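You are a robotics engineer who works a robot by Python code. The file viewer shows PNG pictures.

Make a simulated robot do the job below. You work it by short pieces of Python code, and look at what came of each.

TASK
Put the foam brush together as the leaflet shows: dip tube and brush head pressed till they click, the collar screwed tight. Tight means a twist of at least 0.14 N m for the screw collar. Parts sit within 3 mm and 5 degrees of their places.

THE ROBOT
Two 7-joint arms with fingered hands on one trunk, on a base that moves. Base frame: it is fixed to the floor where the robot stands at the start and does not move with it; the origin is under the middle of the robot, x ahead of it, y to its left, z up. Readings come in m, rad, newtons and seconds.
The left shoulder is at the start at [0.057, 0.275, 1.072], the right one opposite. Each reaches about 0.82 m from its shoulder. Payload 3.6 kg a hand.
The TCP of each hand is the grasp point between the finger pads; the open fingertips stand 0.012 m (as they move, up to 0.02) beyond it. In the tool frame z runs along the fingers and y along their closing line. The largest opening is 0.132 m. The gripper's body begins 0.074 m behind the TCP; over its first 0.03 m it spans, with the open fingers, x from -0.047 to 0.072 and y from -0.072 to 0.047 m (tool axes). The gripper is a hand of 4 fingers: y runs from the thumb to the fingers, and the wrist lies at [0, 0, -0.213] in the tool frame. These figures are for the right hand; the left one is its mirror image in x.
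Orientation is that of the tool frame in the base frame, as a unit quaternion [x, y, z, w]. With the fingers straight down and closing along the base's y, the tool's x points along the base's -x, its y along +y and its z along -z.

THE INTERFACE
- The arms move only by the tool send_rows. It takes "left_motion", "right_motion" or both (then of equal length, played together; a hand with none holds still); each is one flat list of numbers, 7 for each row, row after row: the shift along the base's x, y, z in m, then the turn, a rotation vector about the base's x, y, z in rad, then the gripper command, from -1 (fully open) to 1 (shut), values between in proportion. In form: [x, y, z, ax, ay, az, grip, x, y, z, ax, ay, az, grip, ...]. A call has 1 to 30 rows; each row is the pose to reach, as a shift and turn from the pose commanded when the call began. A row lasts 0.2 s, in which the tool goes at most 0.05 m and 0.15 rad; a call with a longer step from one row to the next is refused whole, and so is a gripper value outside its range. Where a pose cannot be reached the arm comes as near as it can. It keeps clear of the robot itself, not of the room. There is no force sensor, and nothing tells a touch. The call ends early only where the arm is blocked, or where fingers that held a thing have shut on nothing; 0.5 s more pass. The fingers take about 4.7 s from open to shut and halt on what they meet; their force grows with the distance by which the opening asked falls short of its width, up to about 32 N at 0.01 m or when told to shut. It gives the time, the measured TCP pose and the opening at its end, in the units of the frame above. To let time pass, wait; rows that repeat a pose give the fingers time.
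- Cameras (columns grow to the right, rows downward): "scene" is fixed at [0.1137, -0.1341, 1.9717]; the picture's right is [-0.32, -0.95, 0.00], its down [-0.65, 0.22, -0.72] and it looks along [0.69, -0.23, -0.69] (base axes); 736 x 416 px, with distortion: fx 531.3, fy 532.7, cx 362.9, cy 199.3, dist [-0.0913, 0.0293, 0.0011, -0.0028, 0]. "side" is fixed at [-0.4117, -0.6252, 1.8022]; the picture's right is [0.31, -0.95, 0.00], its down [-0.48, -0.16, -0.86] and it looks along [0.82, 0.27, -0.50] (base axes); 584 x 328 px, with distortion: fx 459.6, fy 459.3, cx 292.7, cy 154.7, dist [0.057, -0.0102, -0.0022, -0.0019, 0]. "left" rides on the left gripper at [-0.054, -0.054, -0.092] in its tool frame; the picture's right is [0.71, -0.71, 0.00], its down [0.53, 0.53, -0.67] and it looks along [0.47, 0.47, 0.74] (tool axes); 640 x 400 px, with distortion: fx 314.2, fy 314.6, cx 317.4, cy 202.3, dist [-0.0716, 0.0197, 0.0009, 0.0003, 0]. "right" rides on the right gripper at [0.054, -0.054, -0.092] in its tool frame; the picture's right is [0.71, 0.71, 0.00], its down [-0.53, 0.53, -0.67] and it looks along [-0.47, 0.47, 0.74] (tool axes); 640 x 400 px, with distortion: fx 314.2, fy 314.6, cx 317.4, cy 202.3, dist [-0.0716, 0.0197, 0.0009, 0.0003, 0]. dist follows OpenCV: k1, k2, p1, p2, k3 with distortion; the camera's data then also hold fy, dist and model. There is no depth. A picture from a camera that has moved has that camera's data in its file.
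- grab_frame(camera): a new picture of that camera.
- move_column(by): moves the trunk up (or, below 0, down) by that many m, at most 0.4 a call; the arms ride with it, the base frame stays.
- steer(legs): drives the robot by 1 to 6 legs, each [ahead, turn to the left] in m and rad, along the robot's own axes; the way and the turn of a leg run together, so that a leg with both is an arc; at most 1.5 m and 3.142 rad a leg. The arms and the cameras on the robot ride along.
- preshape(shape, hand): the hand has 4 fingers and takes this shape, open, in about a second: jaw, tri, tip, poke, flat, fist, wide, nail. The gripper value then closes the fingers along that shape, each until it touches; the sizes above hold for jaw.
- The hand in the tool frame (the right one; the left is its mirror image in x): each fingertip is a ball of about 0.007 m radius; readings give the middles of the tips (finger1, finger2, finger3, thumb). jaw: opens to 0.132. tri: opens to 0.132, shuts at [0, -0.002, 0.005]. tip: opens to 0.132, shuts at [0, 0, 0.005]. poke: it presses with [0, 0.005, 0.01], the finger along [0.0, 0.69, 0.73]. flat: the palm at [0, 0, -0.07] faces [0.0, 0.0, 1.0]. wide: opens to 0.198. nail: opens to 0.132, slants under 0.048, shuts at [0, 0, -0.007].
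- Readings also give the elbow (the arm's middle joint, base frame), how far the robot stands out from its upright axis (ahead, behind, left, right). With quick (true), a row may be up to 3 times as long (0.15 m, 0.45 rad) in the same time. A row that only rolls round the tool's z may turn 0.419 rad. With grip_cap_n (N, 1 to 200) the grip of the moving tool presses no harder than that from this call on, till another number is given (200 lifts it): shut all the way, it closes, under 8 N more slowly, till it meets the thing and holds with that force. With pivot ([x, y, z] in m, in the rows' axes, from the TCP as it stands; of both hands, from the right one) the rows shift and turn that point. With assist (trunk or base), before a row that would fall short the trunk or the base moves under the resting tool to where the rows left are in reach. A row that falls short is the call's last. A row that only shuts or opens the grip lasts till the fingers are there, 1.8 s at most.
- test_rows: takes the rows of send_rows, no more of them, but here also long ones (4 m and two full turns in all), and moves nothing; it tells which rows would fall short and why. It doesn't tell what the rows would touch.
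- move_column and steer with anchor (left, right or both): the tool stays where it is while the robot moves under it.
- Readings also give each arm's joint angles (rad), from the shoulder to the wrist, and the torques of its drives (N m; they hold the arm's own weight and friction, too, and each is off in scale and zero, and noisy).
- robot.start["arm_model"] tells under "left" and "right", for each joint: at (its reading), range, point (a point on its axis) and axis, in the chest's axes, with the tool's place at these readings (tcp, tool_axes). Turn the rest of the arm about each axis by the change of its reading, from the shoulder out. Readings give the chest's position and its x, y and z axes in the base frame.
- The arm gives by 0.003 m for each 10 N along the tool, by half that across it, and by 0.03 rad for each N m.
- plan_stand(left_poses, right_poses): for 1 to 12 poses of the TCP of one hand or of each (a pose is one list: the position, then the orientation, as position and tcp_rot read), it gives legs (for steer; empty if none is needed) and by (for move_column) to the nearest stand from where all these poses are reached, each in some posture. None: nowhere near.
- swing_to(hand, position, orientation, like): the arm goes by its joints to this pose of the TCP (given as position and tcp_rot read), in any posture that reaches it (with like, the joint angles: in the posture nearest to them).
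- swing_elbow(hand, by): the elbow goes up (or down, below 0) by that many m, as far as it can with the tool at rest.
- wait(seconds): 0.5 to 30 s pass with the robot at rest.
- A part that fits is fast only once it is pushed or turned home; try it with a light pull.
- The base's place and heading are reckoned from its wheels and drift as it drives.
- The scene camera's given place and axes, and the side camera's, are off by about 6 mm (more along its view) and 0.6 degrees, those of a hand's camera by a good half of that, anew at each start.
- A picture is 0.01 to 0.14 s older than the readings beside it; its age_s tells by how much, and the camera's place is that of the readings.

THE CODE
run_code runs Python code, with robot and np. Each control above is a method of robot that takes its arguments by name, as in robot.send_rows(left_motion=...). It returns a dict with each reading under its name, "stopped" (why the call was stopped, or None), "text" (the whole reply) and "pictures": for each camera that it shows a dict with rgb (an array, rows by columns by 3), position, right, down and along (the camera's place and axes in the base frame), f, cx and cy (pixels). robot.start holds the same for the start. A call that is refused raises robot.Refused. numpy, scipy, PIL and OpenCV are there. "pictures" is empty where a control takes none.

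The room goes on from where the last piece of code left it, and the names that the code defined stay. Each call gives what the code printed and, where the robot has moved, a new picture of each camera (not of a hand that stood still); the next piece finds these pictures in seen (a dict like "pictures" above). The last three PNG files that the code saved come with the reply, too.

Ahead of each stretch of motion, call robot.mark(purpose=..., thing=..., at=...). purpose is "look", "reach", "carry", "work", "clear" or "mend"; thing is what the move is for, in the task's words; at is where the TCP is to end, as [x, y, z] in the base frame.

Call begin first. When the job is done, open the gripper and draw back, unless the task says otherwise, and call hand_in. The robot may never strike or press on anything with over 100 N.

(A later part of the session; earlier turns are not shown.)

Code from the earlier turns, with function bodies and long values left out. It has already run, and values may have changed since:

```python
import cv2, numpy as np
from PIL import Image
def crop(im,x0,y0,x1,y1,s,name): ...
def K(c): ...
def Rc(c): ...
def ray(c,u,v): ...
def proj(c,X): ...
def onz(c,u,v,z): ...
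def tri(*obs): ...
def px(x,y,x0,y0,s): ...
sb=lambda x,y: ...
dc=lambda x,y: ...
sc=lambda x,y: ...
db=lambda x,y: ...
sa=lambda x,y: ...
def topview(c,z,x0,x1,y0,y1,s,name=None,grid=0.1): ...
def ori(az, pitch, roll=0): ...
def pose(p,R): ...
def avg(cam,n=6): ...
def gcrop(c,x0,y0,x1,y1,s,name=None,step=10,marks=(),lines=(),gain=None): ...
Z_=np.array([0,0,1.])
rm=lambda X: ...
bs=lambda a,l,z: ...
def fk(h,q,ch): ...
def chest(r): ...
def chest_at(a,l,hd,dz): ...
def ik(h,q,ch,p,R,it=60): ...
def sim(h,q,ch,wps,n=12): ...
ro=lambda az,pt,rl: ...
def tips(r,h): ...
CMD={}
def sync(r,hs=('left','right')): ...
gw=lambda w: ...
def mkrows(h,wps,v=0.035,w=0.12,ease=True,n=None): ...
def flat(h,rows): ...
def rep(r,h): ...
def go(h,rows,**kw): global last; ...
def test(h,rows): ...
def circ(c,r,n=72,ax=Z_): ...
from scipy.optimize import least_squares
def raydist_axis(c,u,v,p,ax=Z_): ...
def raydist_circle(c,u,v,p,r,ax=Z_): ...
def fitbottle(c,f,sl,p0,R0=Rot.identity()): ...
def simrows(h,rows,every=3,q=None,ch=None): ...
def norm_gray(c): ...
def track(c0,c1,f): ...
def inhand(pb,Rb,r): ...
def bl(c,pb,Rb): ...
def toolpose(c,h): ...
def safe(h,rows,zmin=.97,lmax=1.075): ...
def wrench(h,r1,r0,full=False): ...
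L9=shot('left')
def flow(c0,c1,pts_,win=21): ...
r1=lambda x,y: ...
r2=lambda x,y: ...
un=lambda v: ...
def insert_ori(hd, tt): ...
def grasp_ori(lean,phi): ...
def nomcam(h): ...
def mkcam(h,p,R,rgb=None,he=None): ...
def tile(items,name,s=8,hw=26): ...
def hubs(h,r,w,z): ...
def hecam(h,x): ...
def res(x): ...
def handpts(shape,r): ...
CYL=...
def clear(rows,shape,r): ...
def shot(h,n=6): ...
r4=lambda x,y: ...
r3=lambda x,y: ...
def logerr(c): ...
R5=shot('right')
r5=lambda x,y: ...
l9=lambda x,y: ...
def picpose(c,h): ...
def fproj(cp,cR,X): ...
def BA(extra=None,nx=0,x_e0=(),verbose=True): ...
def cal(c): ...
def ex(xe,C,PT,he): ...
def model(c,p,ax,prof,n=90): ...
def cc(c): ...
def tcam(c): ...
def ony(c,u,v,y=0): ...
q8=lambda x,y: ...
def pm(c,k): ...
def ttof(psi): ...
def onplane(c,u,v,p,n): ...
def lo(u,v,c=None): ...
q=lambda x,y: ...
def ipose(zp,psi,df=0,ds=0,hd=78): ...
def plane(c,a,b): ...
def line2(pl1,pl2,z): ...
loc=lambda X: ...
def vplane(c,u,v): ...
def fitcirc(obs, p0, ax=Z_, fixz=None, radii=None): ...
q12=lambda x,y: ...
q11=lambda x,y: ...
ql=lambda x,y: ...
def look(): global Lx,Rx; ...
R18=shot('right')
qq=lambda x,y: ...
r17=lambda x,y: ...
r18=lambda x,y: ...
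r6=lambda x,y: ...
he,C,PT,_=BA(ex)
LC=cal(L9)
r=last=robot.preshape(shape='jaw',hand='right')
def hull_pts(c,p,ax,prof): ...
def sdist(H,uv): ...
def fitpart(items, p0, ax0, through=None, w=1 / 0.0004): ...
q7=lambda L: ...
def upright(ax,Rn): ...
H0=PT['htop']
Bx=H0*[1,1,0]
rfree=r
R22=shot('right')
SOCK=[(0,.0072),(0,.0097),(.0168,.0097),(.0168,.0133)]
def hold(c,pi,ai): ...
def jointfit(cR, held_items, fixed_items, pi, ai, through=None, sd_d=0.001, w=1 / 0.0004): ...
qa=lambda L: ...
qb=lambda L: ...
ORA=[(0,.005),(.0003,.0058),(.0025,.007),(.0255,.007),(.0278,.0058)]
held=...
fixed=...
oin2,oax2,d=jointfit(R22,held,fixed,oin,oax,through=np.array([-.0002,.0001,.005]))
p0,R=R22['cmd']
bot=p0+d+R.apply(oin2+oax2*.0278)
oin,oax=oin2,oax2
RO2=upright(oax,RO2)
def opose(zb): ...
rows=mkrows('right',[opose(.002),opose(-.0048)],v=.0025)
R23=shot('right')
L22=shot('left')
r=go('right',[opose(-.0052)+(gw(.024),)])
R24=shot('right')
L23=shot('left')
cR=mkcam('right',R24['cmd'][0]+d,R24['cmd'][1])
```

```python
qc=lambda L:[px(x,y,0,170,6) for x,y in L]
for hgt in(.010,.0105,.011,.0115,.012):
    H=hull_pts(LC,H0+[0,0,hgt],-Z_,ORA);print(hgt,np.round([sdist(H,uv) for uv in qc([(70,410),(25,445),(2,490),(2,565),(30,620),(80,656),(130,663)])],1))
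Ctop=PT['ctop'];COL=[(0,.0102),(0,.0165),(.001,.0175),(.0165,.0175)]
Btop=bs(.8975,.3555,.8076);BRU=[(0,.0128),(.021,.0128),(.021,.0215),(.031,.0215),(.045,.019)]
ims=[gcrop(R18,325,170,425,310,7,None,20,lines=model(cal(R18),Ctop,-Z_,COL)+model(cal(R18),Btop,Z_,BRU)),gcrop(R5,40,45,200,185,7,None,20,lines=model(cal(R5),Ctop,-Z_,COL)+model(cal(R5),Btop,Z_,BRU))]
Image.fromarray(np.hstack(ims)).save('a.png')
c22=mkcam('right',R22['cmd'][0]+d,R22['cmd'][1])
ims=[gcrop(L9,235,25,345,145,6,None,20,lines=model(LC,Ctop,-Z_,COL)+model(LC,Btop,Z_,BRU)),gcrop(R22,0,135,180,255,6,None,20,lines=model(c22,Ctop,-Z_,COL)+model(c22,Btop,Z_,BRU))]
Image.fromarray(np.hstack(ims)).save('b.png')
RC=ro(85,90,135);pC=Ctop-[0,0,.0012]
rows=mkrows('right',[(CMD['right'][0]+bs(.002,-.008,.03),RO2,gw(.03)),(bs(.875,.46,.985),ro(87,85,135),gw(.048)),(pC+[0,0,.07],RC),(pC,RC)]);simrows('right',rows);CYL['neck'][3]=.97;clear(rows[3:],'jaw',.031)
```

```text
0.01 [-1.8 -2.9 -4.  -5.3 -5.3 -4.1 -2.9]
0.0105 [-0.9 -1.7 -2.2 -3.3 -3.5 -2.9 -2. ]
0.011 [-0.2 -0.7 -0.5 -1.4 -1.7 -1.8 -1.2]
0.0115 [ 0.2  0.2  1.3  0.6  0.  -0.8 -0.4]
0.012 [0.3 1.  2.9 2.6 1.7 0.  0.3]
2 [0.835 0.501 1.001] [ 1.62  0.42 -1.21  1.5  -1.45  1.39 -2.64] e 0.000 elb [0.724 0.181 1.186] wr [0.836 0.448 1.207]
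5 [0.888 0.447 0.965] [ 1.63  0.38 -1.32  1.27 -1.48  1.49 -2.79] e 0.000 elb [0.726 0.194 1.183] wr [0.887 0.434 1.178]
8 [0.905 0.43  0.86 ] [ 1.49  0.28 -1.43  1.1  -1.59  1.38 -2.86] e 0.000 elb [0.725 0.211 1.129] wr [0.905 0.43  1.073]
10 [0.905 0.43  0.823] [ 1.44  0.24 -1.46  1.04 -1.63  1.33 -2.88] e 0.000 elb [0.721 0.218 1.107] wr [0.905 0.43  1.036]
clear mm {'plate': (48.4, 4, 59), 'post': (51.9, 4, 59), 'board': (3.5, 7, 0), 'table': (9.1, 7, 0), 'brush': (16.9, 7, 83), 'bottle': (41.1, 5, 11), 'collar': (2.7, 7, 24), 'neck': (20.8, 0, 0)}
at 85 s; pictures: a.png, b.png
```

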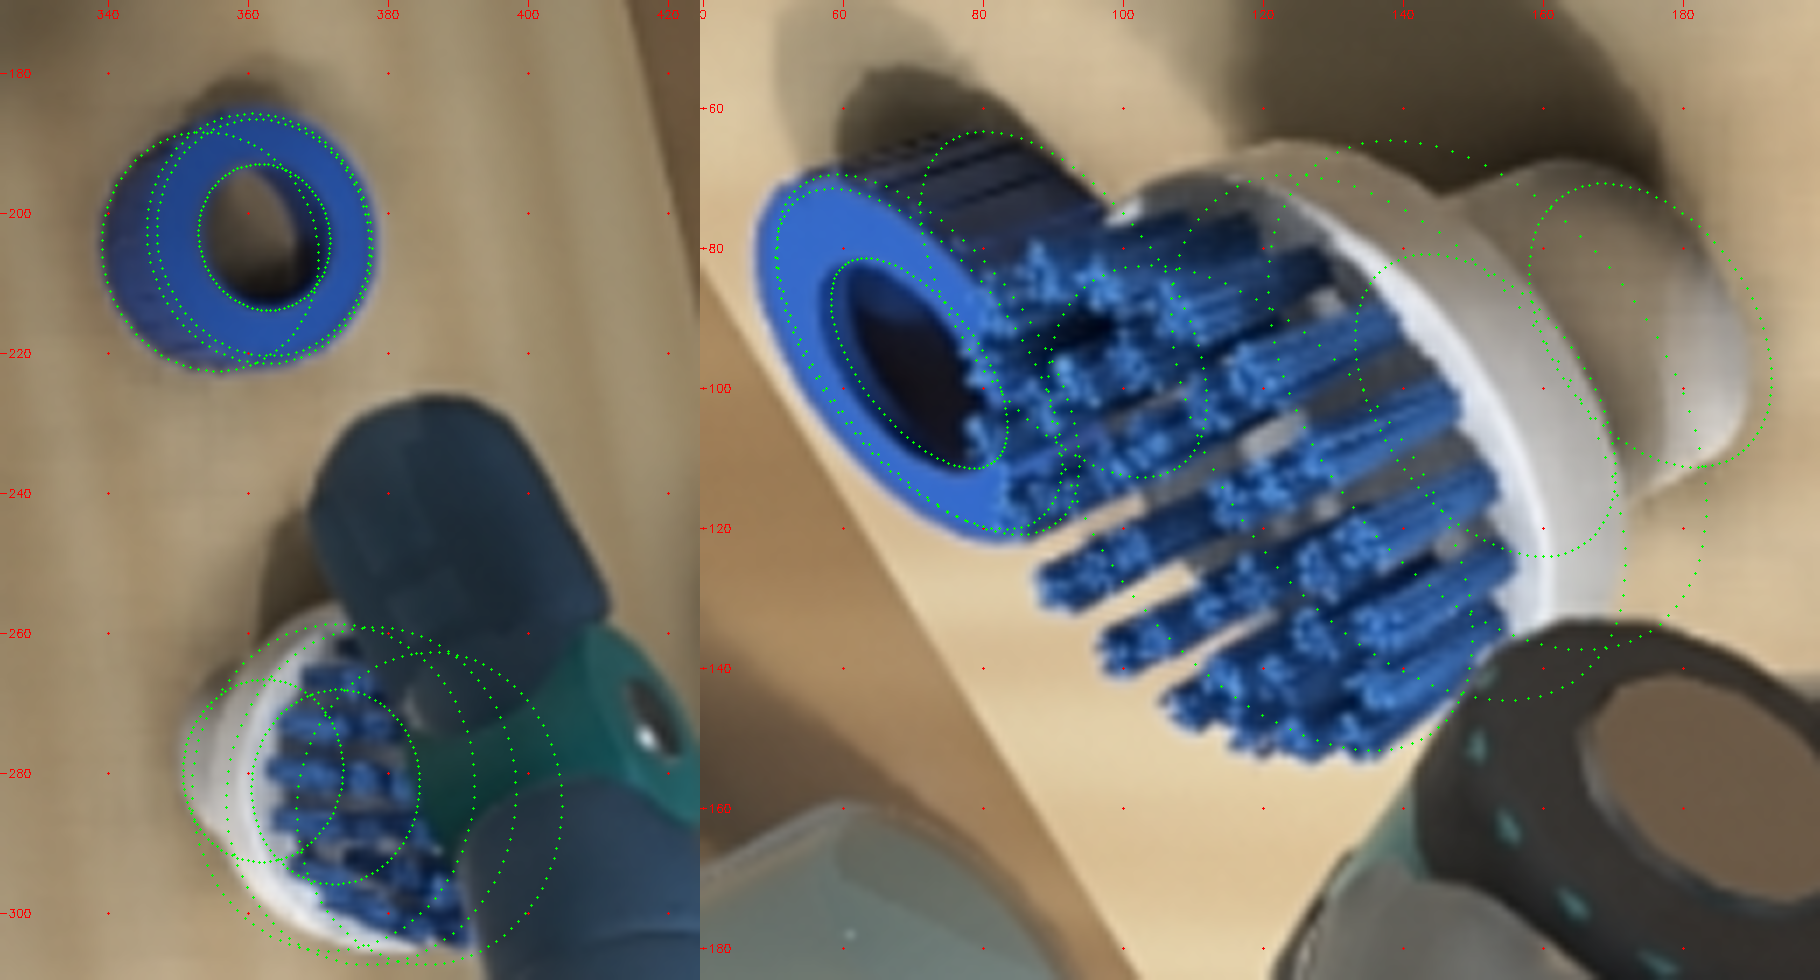

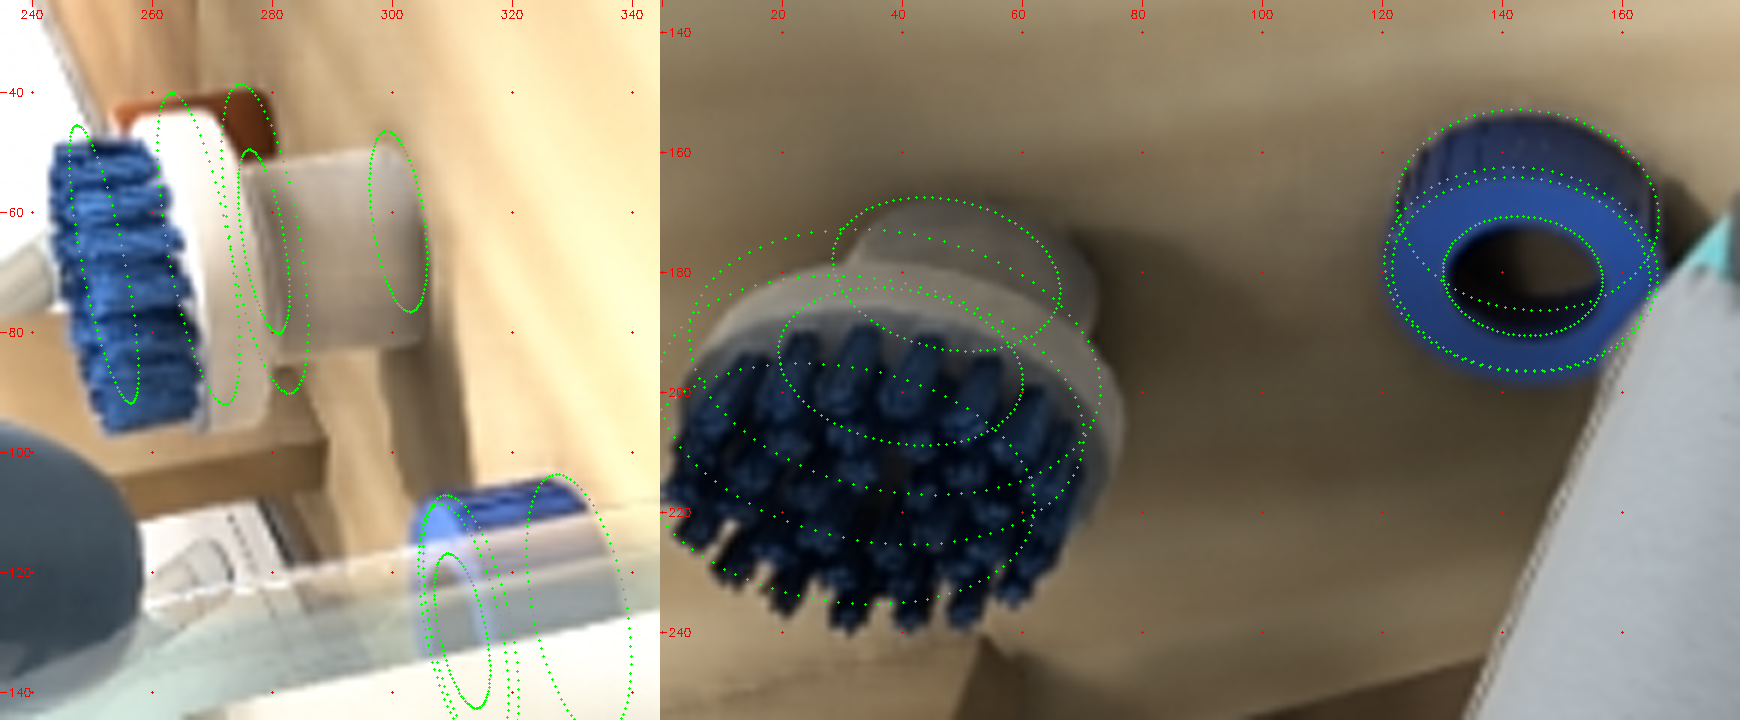

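```python
Ctop=bs(.906,.4301,.8258);COL=[(0,.0102),(0,.0172),(.001,.0175),(.018,.0175)]
RC=ro(80,90,135);pC=Ctop-[0,0,.0015]-bs(.0003,.0005,0)
robot.mark(purpose='reach',thing='collar',at=list(pC))
rows=mkrows('right',[(CMD['right'][0]+bs(.002,-.006,.03),RO2,gw(.03)),(bs(.875,.46,.985),ro(84,85,135),gw(.05)),(pC+[0,0,.07],RC),(pC,RC)],v=.028);clear(rows[2:],'jaw',.032)
r0=last
if safe('right',rows): r=go('right',rows)
print(r['right_fingertips']);R25=shot('right');logerr(R25);L24=shot('left')
gcrop(R25,220,90,420,260,7,'a.png',20,lines=model(cc(R25),Ctop,-Z_,COL),marks=proj(cc(R25),pC+RC.apply(r['right_fingertips'])))
gcrop(L24,0,170,110,330,6,'b.png',10);
```

```text
clear mm {'plate': (45.4, 6, 59), 'post': (49.9, 7, 59), 'board': (4.7, 10, 0), 'table': (10.3, 10, 0), 'brush': (14.6, 10, 59), 'bottle': (38.3, 10, 107), 'collar': (3.7, 9, 24), 'neck': (19.9, 1, 0)}
elbow zmin 1.108 lmax 0.218 lmin 0.180 err 0.0002
right t 88.6 stop None pos [0.9046 0.4317 0.8255] err mm [-1.1  2.1  1.2] rot err [0.01 0.23 0.34] w 0.0495 
   q [1.447, 0.244, -1.459, 1.054, -1.621, 1.332, -2.789] elbow [0.72  0.218 1.108] chest [0.408 0.502 1.148]
  !! ["right joints allow a turn about the tool's z of: [5.76, -0.175]"]
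[[0.0323, 0.0002, 0.0052], [-0.0004, 0.032, 0.0047], [-0.0319, 0.0003, 0.006], [0.0009, -0.0316, 0.0049]]
pic [-1.6  1.9  1. ] [0.12 0.27 0.25] read [-1.1  2.1  1.2] fk [-2.3  2.8  2.8]
at 89 s; pictures: scene, right, side, a.png, b.png
```

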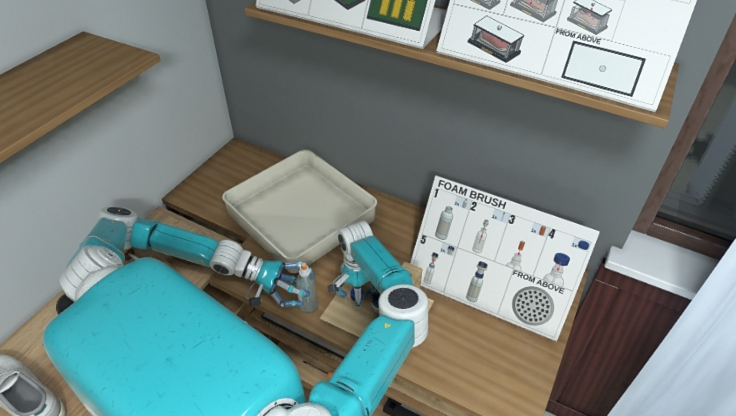

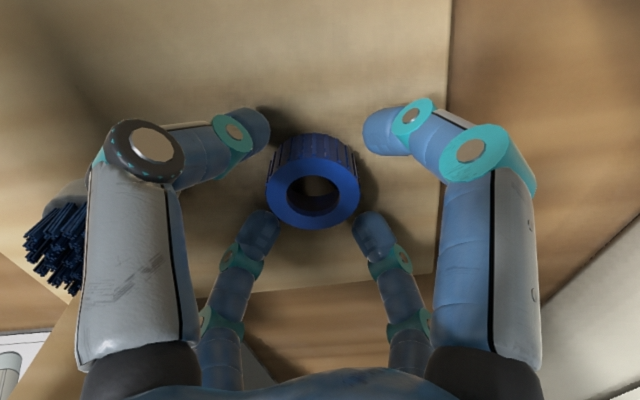

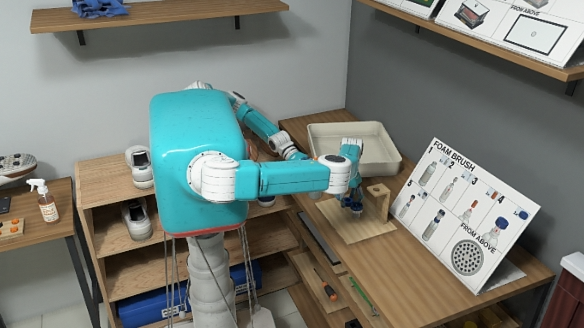

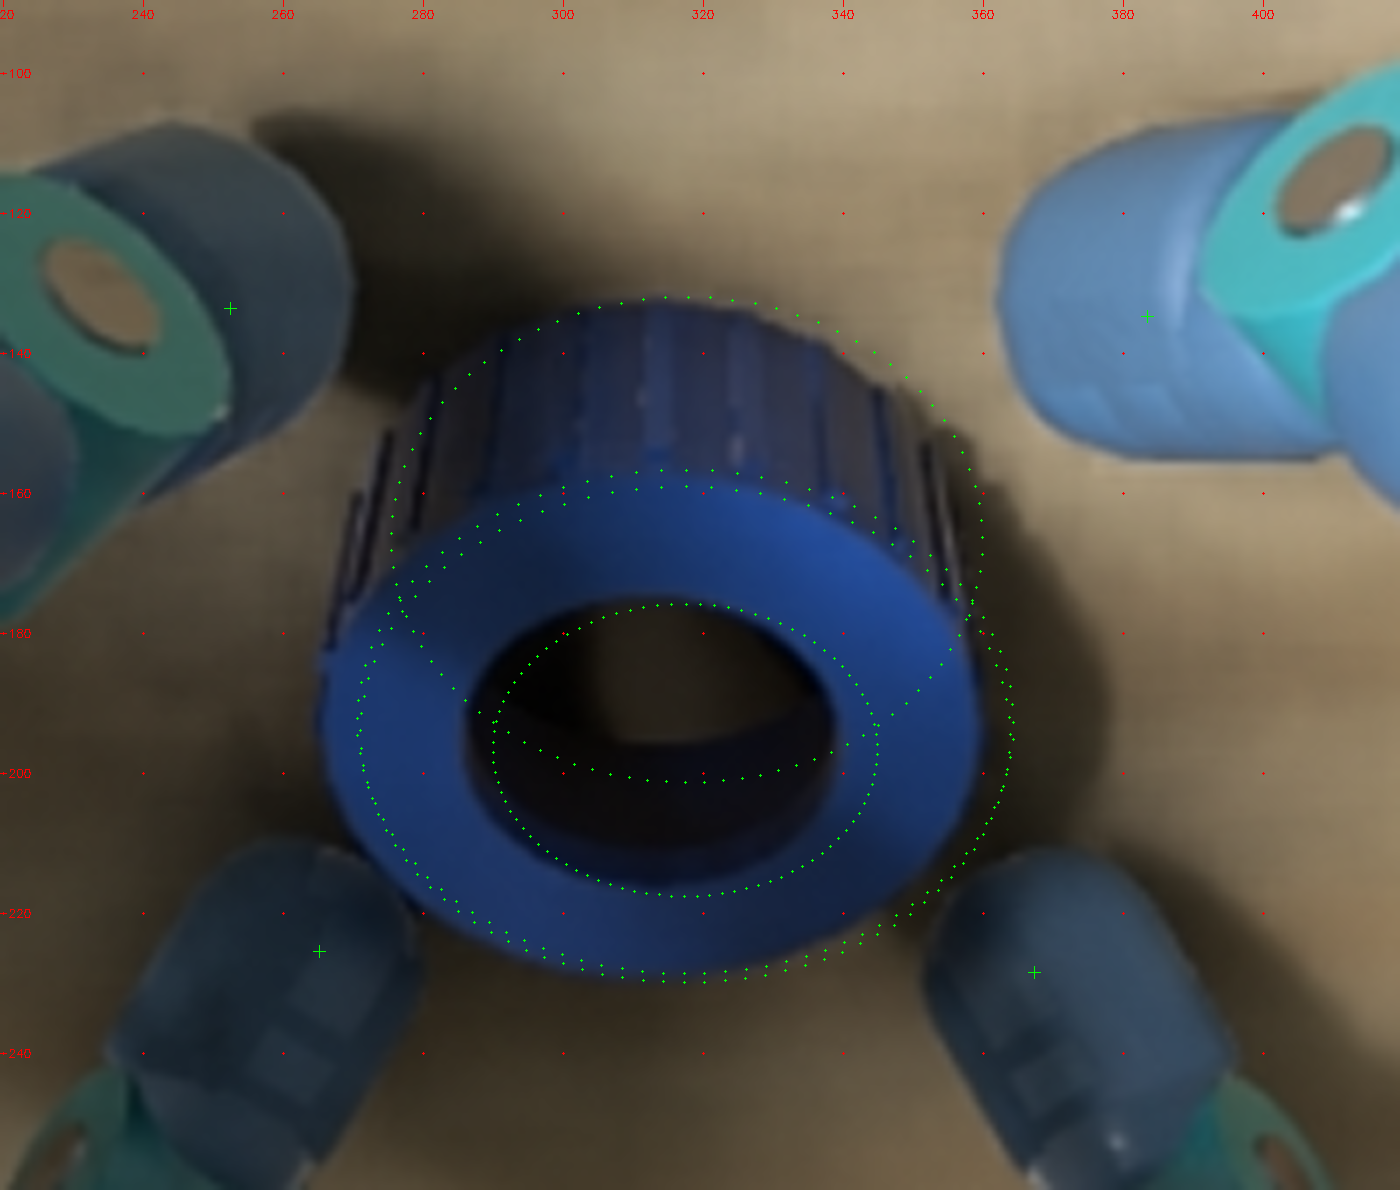

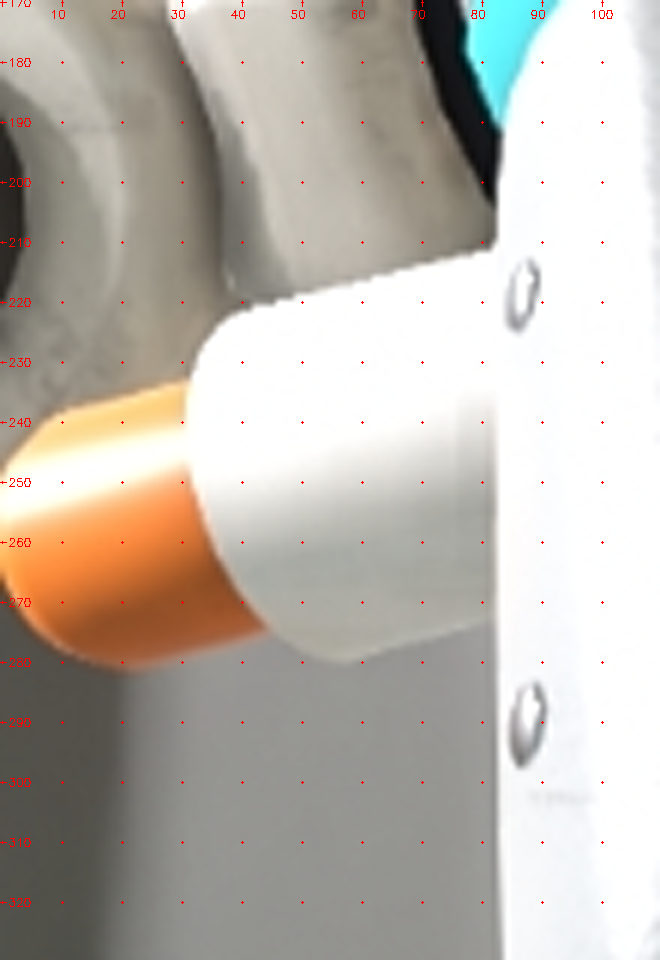

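```python
pC=pC+bs(-.0003,-.0017,-.001)
r=go('right',[(pC,RC,gw(.046)),(pC,RC,1.0)],grip_cap_n=10);print(r['right_fingertips'])
R26=shot('right')
gcrop(R26,220,90,420,260,7,'a.png',20,gain=(0,180),lines=model(cc(R26),Ctop+bs(0,-.0017,0),-Z_,COL[:2]));
```

```text
right t 90.5 stop None pos [0.9056 0.4285 0.8248] err mm [0.2 0.6 1.5] rot err [0.01 0.23 0.34] w 0.0306 
   q [1.443, 0.251, -1.461, 1.061, -1.623, 1.328, -2.789] elbow [0.723 0.217 1.111] chest [0.408 0.502 1.148]
  !! ["right joints allow a turn about the tool's z of: [5.76, -0.175]"]
[[0.0222, -0.0005, 0.0038], [0.0003, 0.0207, 0.0054], [-0.0201, -0.0005, 0.0054], [0.0004, -0.0207, 0.0057]]
at 90 s; pictures: scene, right, side, a.png
```

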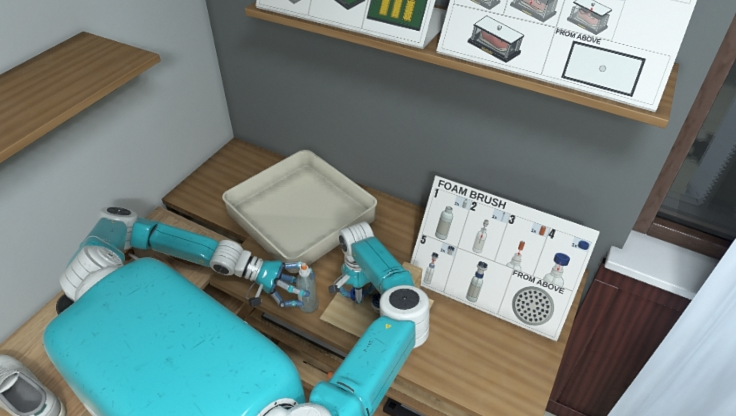

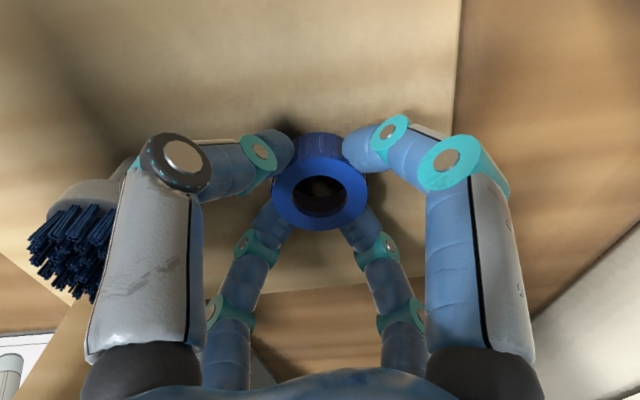

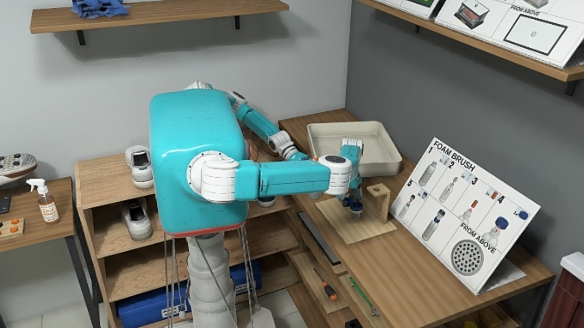

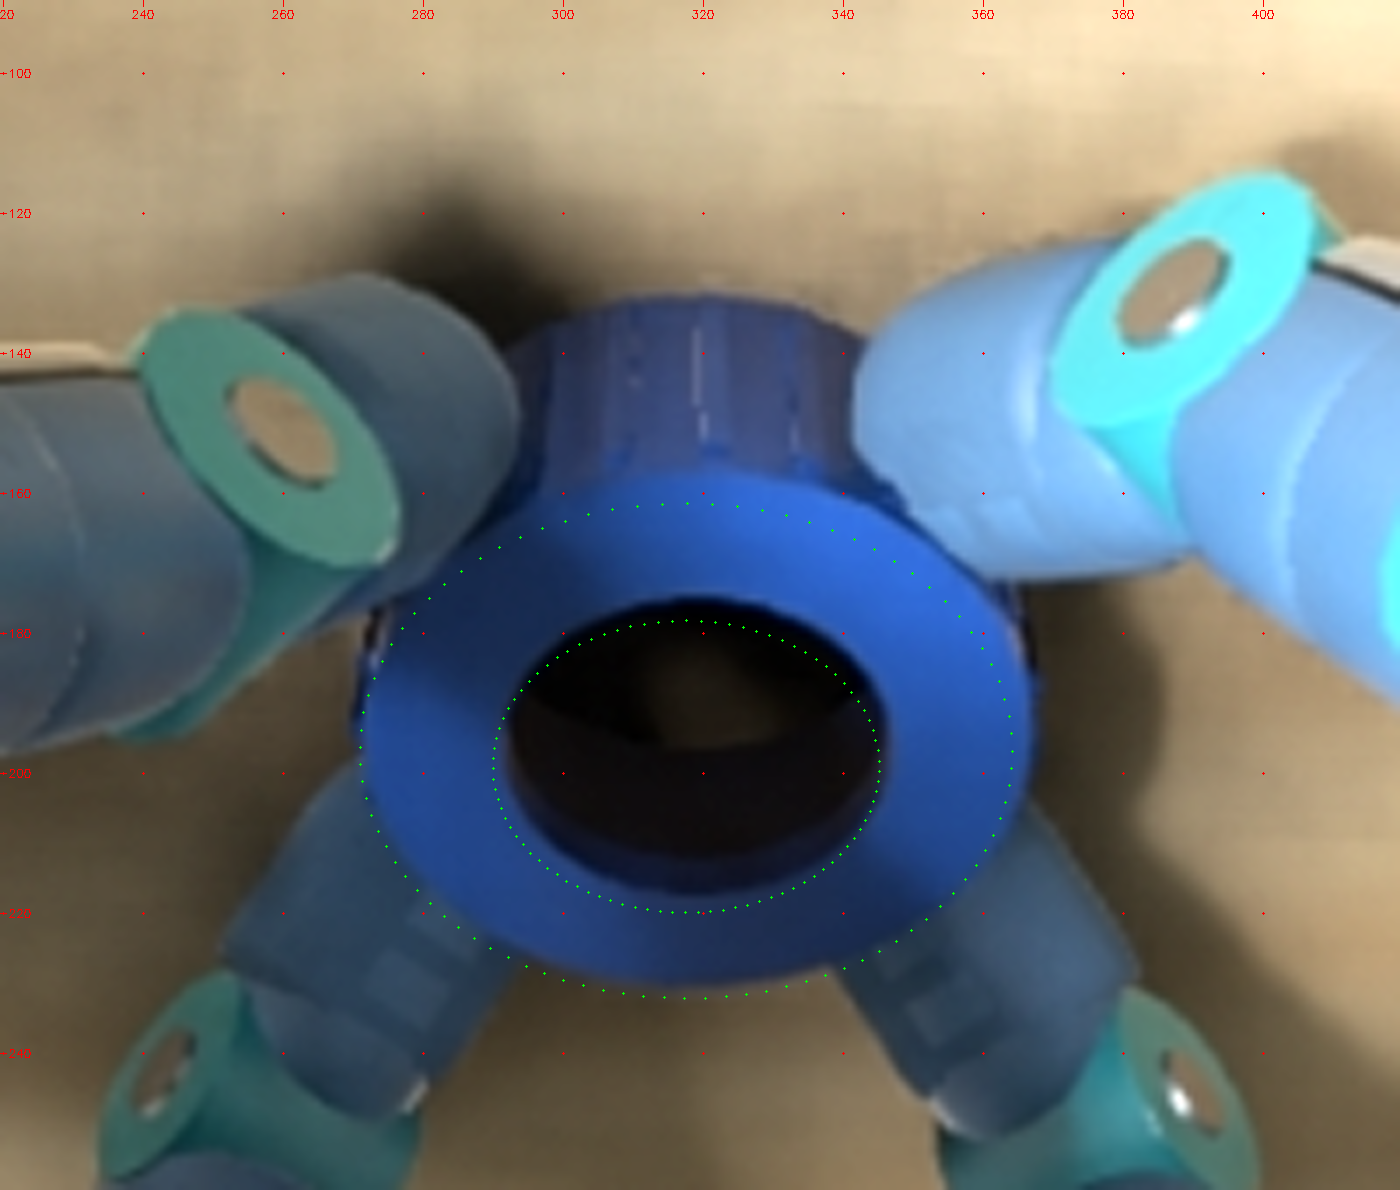

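```python
qd=lambda L:[px(x,y,220,90,7) for x,y in L]
COL=[(0,.010),(0,.0172),(.001,.0177),(.0175,.0177)]
colR=[('R',COL[:1],qd([(509,740),(560,640),(700,597),(840,640),(889,740),(840,845),(700,893),(560,845)])),('R',COL,qd([(356,720),(400,865),(520,955),(700,986),(860,950),(990,860),(1037,720),(700,292),(600,303),(800,305)]))]
T=tcam(R26)
cin,cax=fitpart([(T,a,b) for _,a,b in colR],np.array([0,0,-.001]),np.array([0,0,1.]),through=np.array([.0006,0,.005]));print(cin,cax)
RC2=ro(86,90,135)
d=bs(.001,.001,0)
def cpose(ztop,R=None): 
    R=R or RC2;return (Bx+[0,0,ztop]-d-R.apply(cin),R)
robot.mark(purpose='carry',thing='collar',at=list(cpose(.95)[0]))
rows=mkrows('right',[(pC+bs(0,0,.06),RC),(bs(.885,.455,.985),RC),(cpose(1.007)[0]+bs(.008,-.01,0),RC2),cpose(.997),cpose(.984)],v=.028);clear(rows[1:],'jaw',.021)
print(np.array([rm(p) for p,_,_ in rows]))
```

```text
fit rms 1.36 sd mm [0.13 0.12 0.21] deg [0.5 0.6]
[ 0.0019 -0.0001 -0.0031] [-0.047   0.0007  0.9989]
clear mm {'plate': (48.3, 2, 59), 'post': (53.4, 0, 59), 'board': (30.9, 0, 0), 'table': (36.5, 0, 0), 'brush': (18.3, 0, 56), 'bottle': (47.3, 0, 11), 'collar': (9.5, 0, 24), 'neck': (1.0, 11, 0)}
[[0.9054 0.4279 0.8323]
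 [0.9054 0.4279 0.8505]
 [0.9054 0.4279 0.8755]
 [0.9047 0.4289 0.9014]
 [0.9014 0.4334 0.93  ]
 [0.896  0.4406 0.957 ]
 [0.8893 0.4495 0.9777]
 [0.8808 0.46   0.9887]
 [0.8649 0.4777 0.9966]
 [0.8458 0.4987 1.002 ]
 [0.8293 0.5177 1.0035]
 [0.8227 0.526  0.9903]
 [0.8227 0.526  0.9809]]
at 90 s; pictures: none, as the robot has not moved
```

```python
def chain(h,*parts):
    keep=list(CMD[h]);out=[]
    for wps,kw in parts:
        out+=mkrows(h,wps,**kw);CMD[h]=list(out[-1])
    CMD[h]=keep;return out
rows=chain('right',([(pC+bs(0,0,.06),RC),(bs(.885,.455,.985),RC),(cpose(1.008)[0]+bs(.012,-.014,0),RC2),cpose(.999)],dict(v=.028)),([cpose(.984)],dict(v=.0075,ease=False)))
r=go('right',rows);rfree=r;print(r['right_fingertips'])
R27=shot('right');L25=shot('left');logerr(R27)
gcrop(R27,220,90,420,260,7,'a.png',20,lines=model(T,cin,cax,COL[:2]))
gcrop(L25,0,170,110,340,6,'b.png',10);
```

```text
right t 94.0 stop None pos [0.8221 0.5269 0.9814] err mm [-0.5  0.9  0.5] rot err [-0.11  0.   -0.06] w 0.0306 
   q [1.733, 0.215, -1.314, 1.328, -1.461, 1.543, -2.525] elbow [0.724 0.254 1.202] chest [0.408 0.502 1.148]
  !! ["right joints allow a turn about the tool's z of: [5.585, -0.349]"]
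[[0.0222, -0.0005, 0.0038], [0.0003, 0.0207, 0.0054], [-0.0201, -0.0005, 0.0054], [0.0004, -0.0207, 0.0057]]
pic [-0.7  0.2  0.7] [-0.13 -0.04  0.01] read [-0.5  0.9  0.5] fk [-1.6  1.3  2.1]
at 94 s; pictures: scene, right, side, a.png, b.png
```

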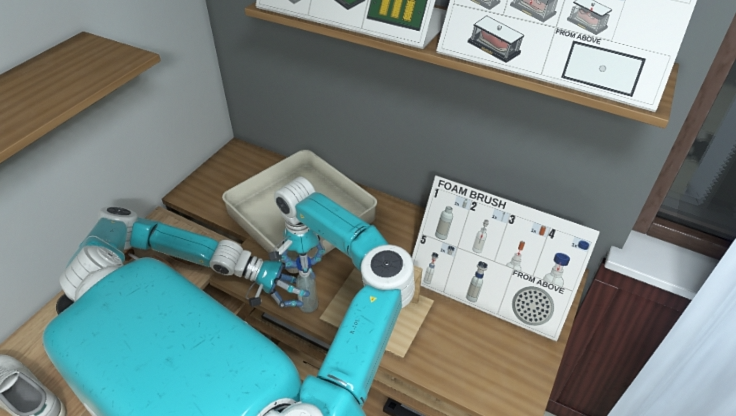

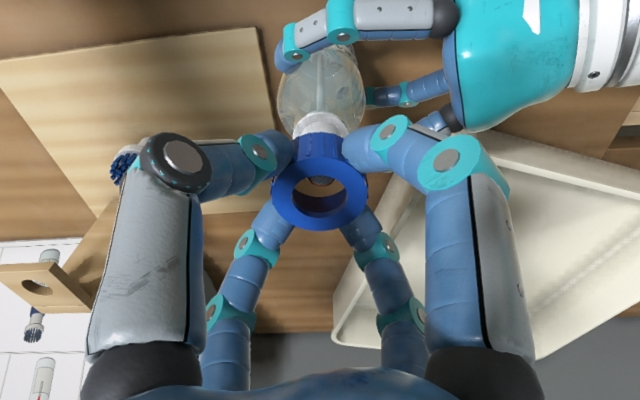

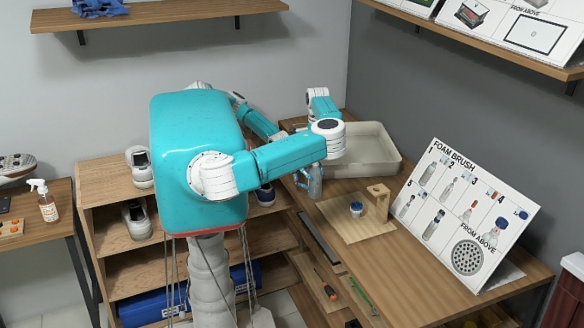

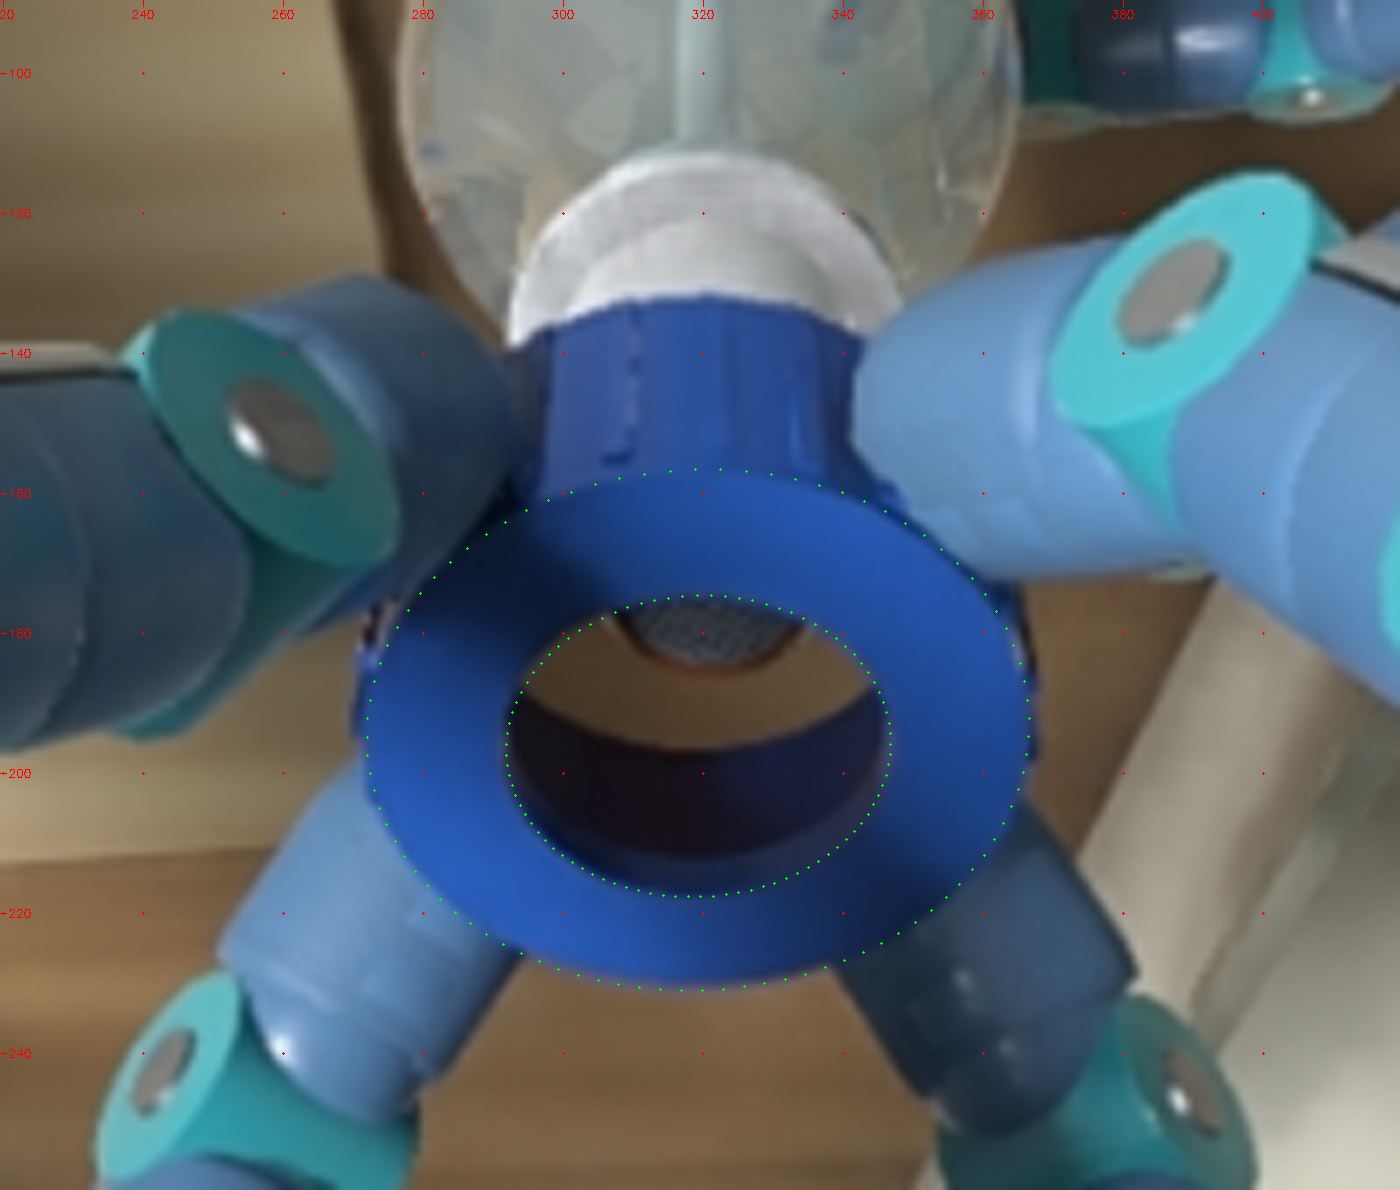

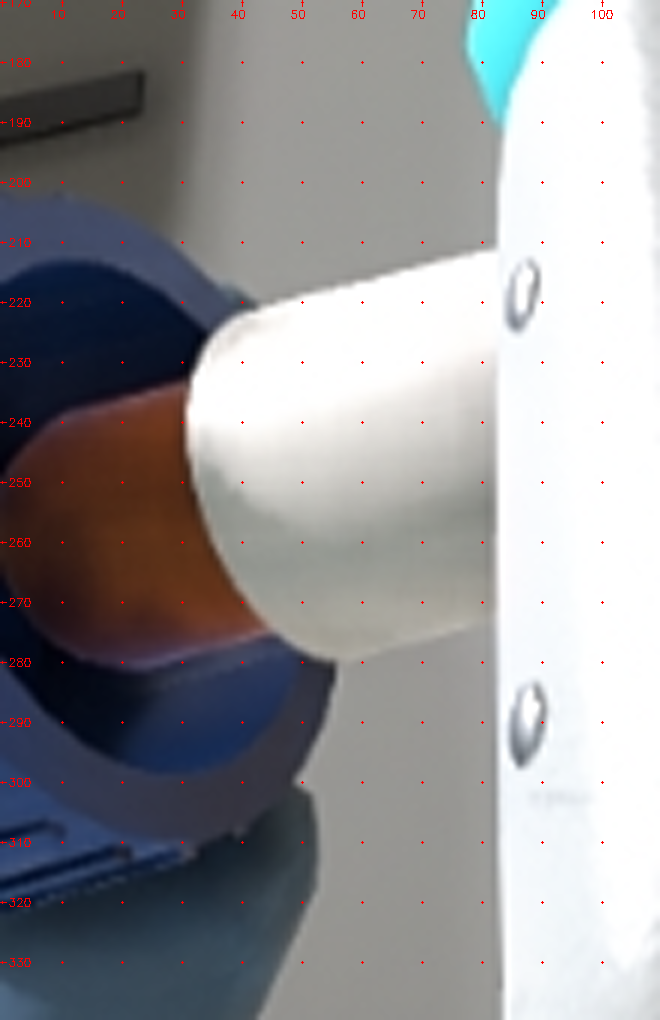

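```python
held=colR+[('L',[(.0175,.0136)],qc([(5,282),(70,261),(140,278),(205,328),(5,675),(70,745),(165,774),(250,748),(298,680)])),('L',[(.0175,.0172)],qc([(60,194),(140,216),(215,282),(5,762),(90,822),(190,841),(285,795),(335,680)])),('L',COL,qc([(3,913),(100,884),(190,858)]))]
fixed=[('R',[(.0168,.0133),(.0183,.0133)],qd([(509,335),(530,255),(590,190),(650,160),(710,150),(780,162),(850,215),(898,290)])),('R',[(s_-.0114,r_) for s_,r_ in ORA[:3]],qd([(622,625),(660,663),(712,677),(765,665),(803,632)]))]
cin,cax,d=jointfit(R27,held,fixed,cin,cax)
p0,R=R27['cmd'];print(cin,cax,'axis',rm(R.apply(cax)),'top',rm(p0+d+R.apply(cin)-H0)*1e3,'bottom',rm(p0+d+R.apply(cin+cax*.0175)-H0)*1e3)
c27=mkcam('right',p0+d,R)
plt_=plane(c27,*qd([(706,130),(704,5)]));pll=plane(LC,px(560,432,0,70,3),px(830,362,0,70,3));print('tube',rm(line2(plt_,pll,.92)-H0)*1e3,rm(line2(plt_,pll,.88)-H0)*1e3)
```

```text
rms 1.86 hand offset [ 0.72  0.44 -0.31] sd deg [0.3 0.2]
[ 0.0018 -0.0002 -0.0033] [0.0156 0.0068 0.9999] axis [-0.0051  0.0163 -0.9999] top [-0.246  -0.6609 25.2011] bottom [-0.3353 -0.3759  7.7036]
tube [ -0.3733   0.0705 -38.6699] [  0.1339  -0.1246 -78.6699]
at 94 s; pictures: none, as the robot has not moved
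```

```python
rows=mkrows('right',[cpose(.966),cpose(.957)],v=.005)
r=go('right',rows);F=wrench('right',r,rfree);z=.957
while F[2]<2.5 and z>.9465:
    z-=.003;r=go('right',[cpose(z)+(1.0,)]);F=wrench('right',r,rfree)
print(z,r['right_fingertips'])
R28=shot('right');L26=shot('left');logerr(R28)
gcrop(R28,220,90,420,260,7,'a.png',20,lines=model(T,cin,cax,COL[:2]))
gcrop(L26,0,150,220,340,6,'b.png',10);
```

```text
right t 96.1 stop None pos [0.8212 0.5271 0.9534] err mm [-1.7  0.4 -0.6] rot err [-0.11  0.   -0.06] w 0.0306 
   q [1.693, 0.197, -1.347, 1.33, -1.496, 1.503, -2.522] elbow [0.723 0.256 1.186] chest [0.408 0.502 1.148]
  !! ["right joints allow a turn about the tool's z of: [5.585, -0.349]"]
   dtau [ 0.07 -0.03 -0.11 -0.04 -0.01 -0.02 -0.06] F on hand [-0.1 -0.1  0.2] 
right t 96.8 stop None pos [0.8212 0.528  0.9515] err mm [-1.7  1.3  0.5] rot err [-0.11  0.   -0.06] w 0.0306 
   q [1.689, 0.197, -1.351, 1.33, -1.499, 1.499, -2.522] elbow [0.724 0.256 1.187] chest [0.408 0.502 1.148]
  !! ["right joints allow a turn about the tool's z of: [5.585, -0.349]"]
   dtau [-0.94  0.11 -1.33  0.02 -0.11  0.16 -0.03] F on hand [-0.3  0.9  3.1] 
0.954 [[0.0222, -0.0005, 0.0038], [0.0003, 0.0207, 0.0054], [-0.0201, -0.0005, 0.0054], [0.0004, -0.0207, 0.0057]]
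pic [-1.8  0.3  0.2] [-0.09  0.07 -0.  ] read [-1.7  1.3  0.5] fk [-2.3  1.4  1.8]
at 97 s; pictures: scene, right, side, a.png, b.png
```

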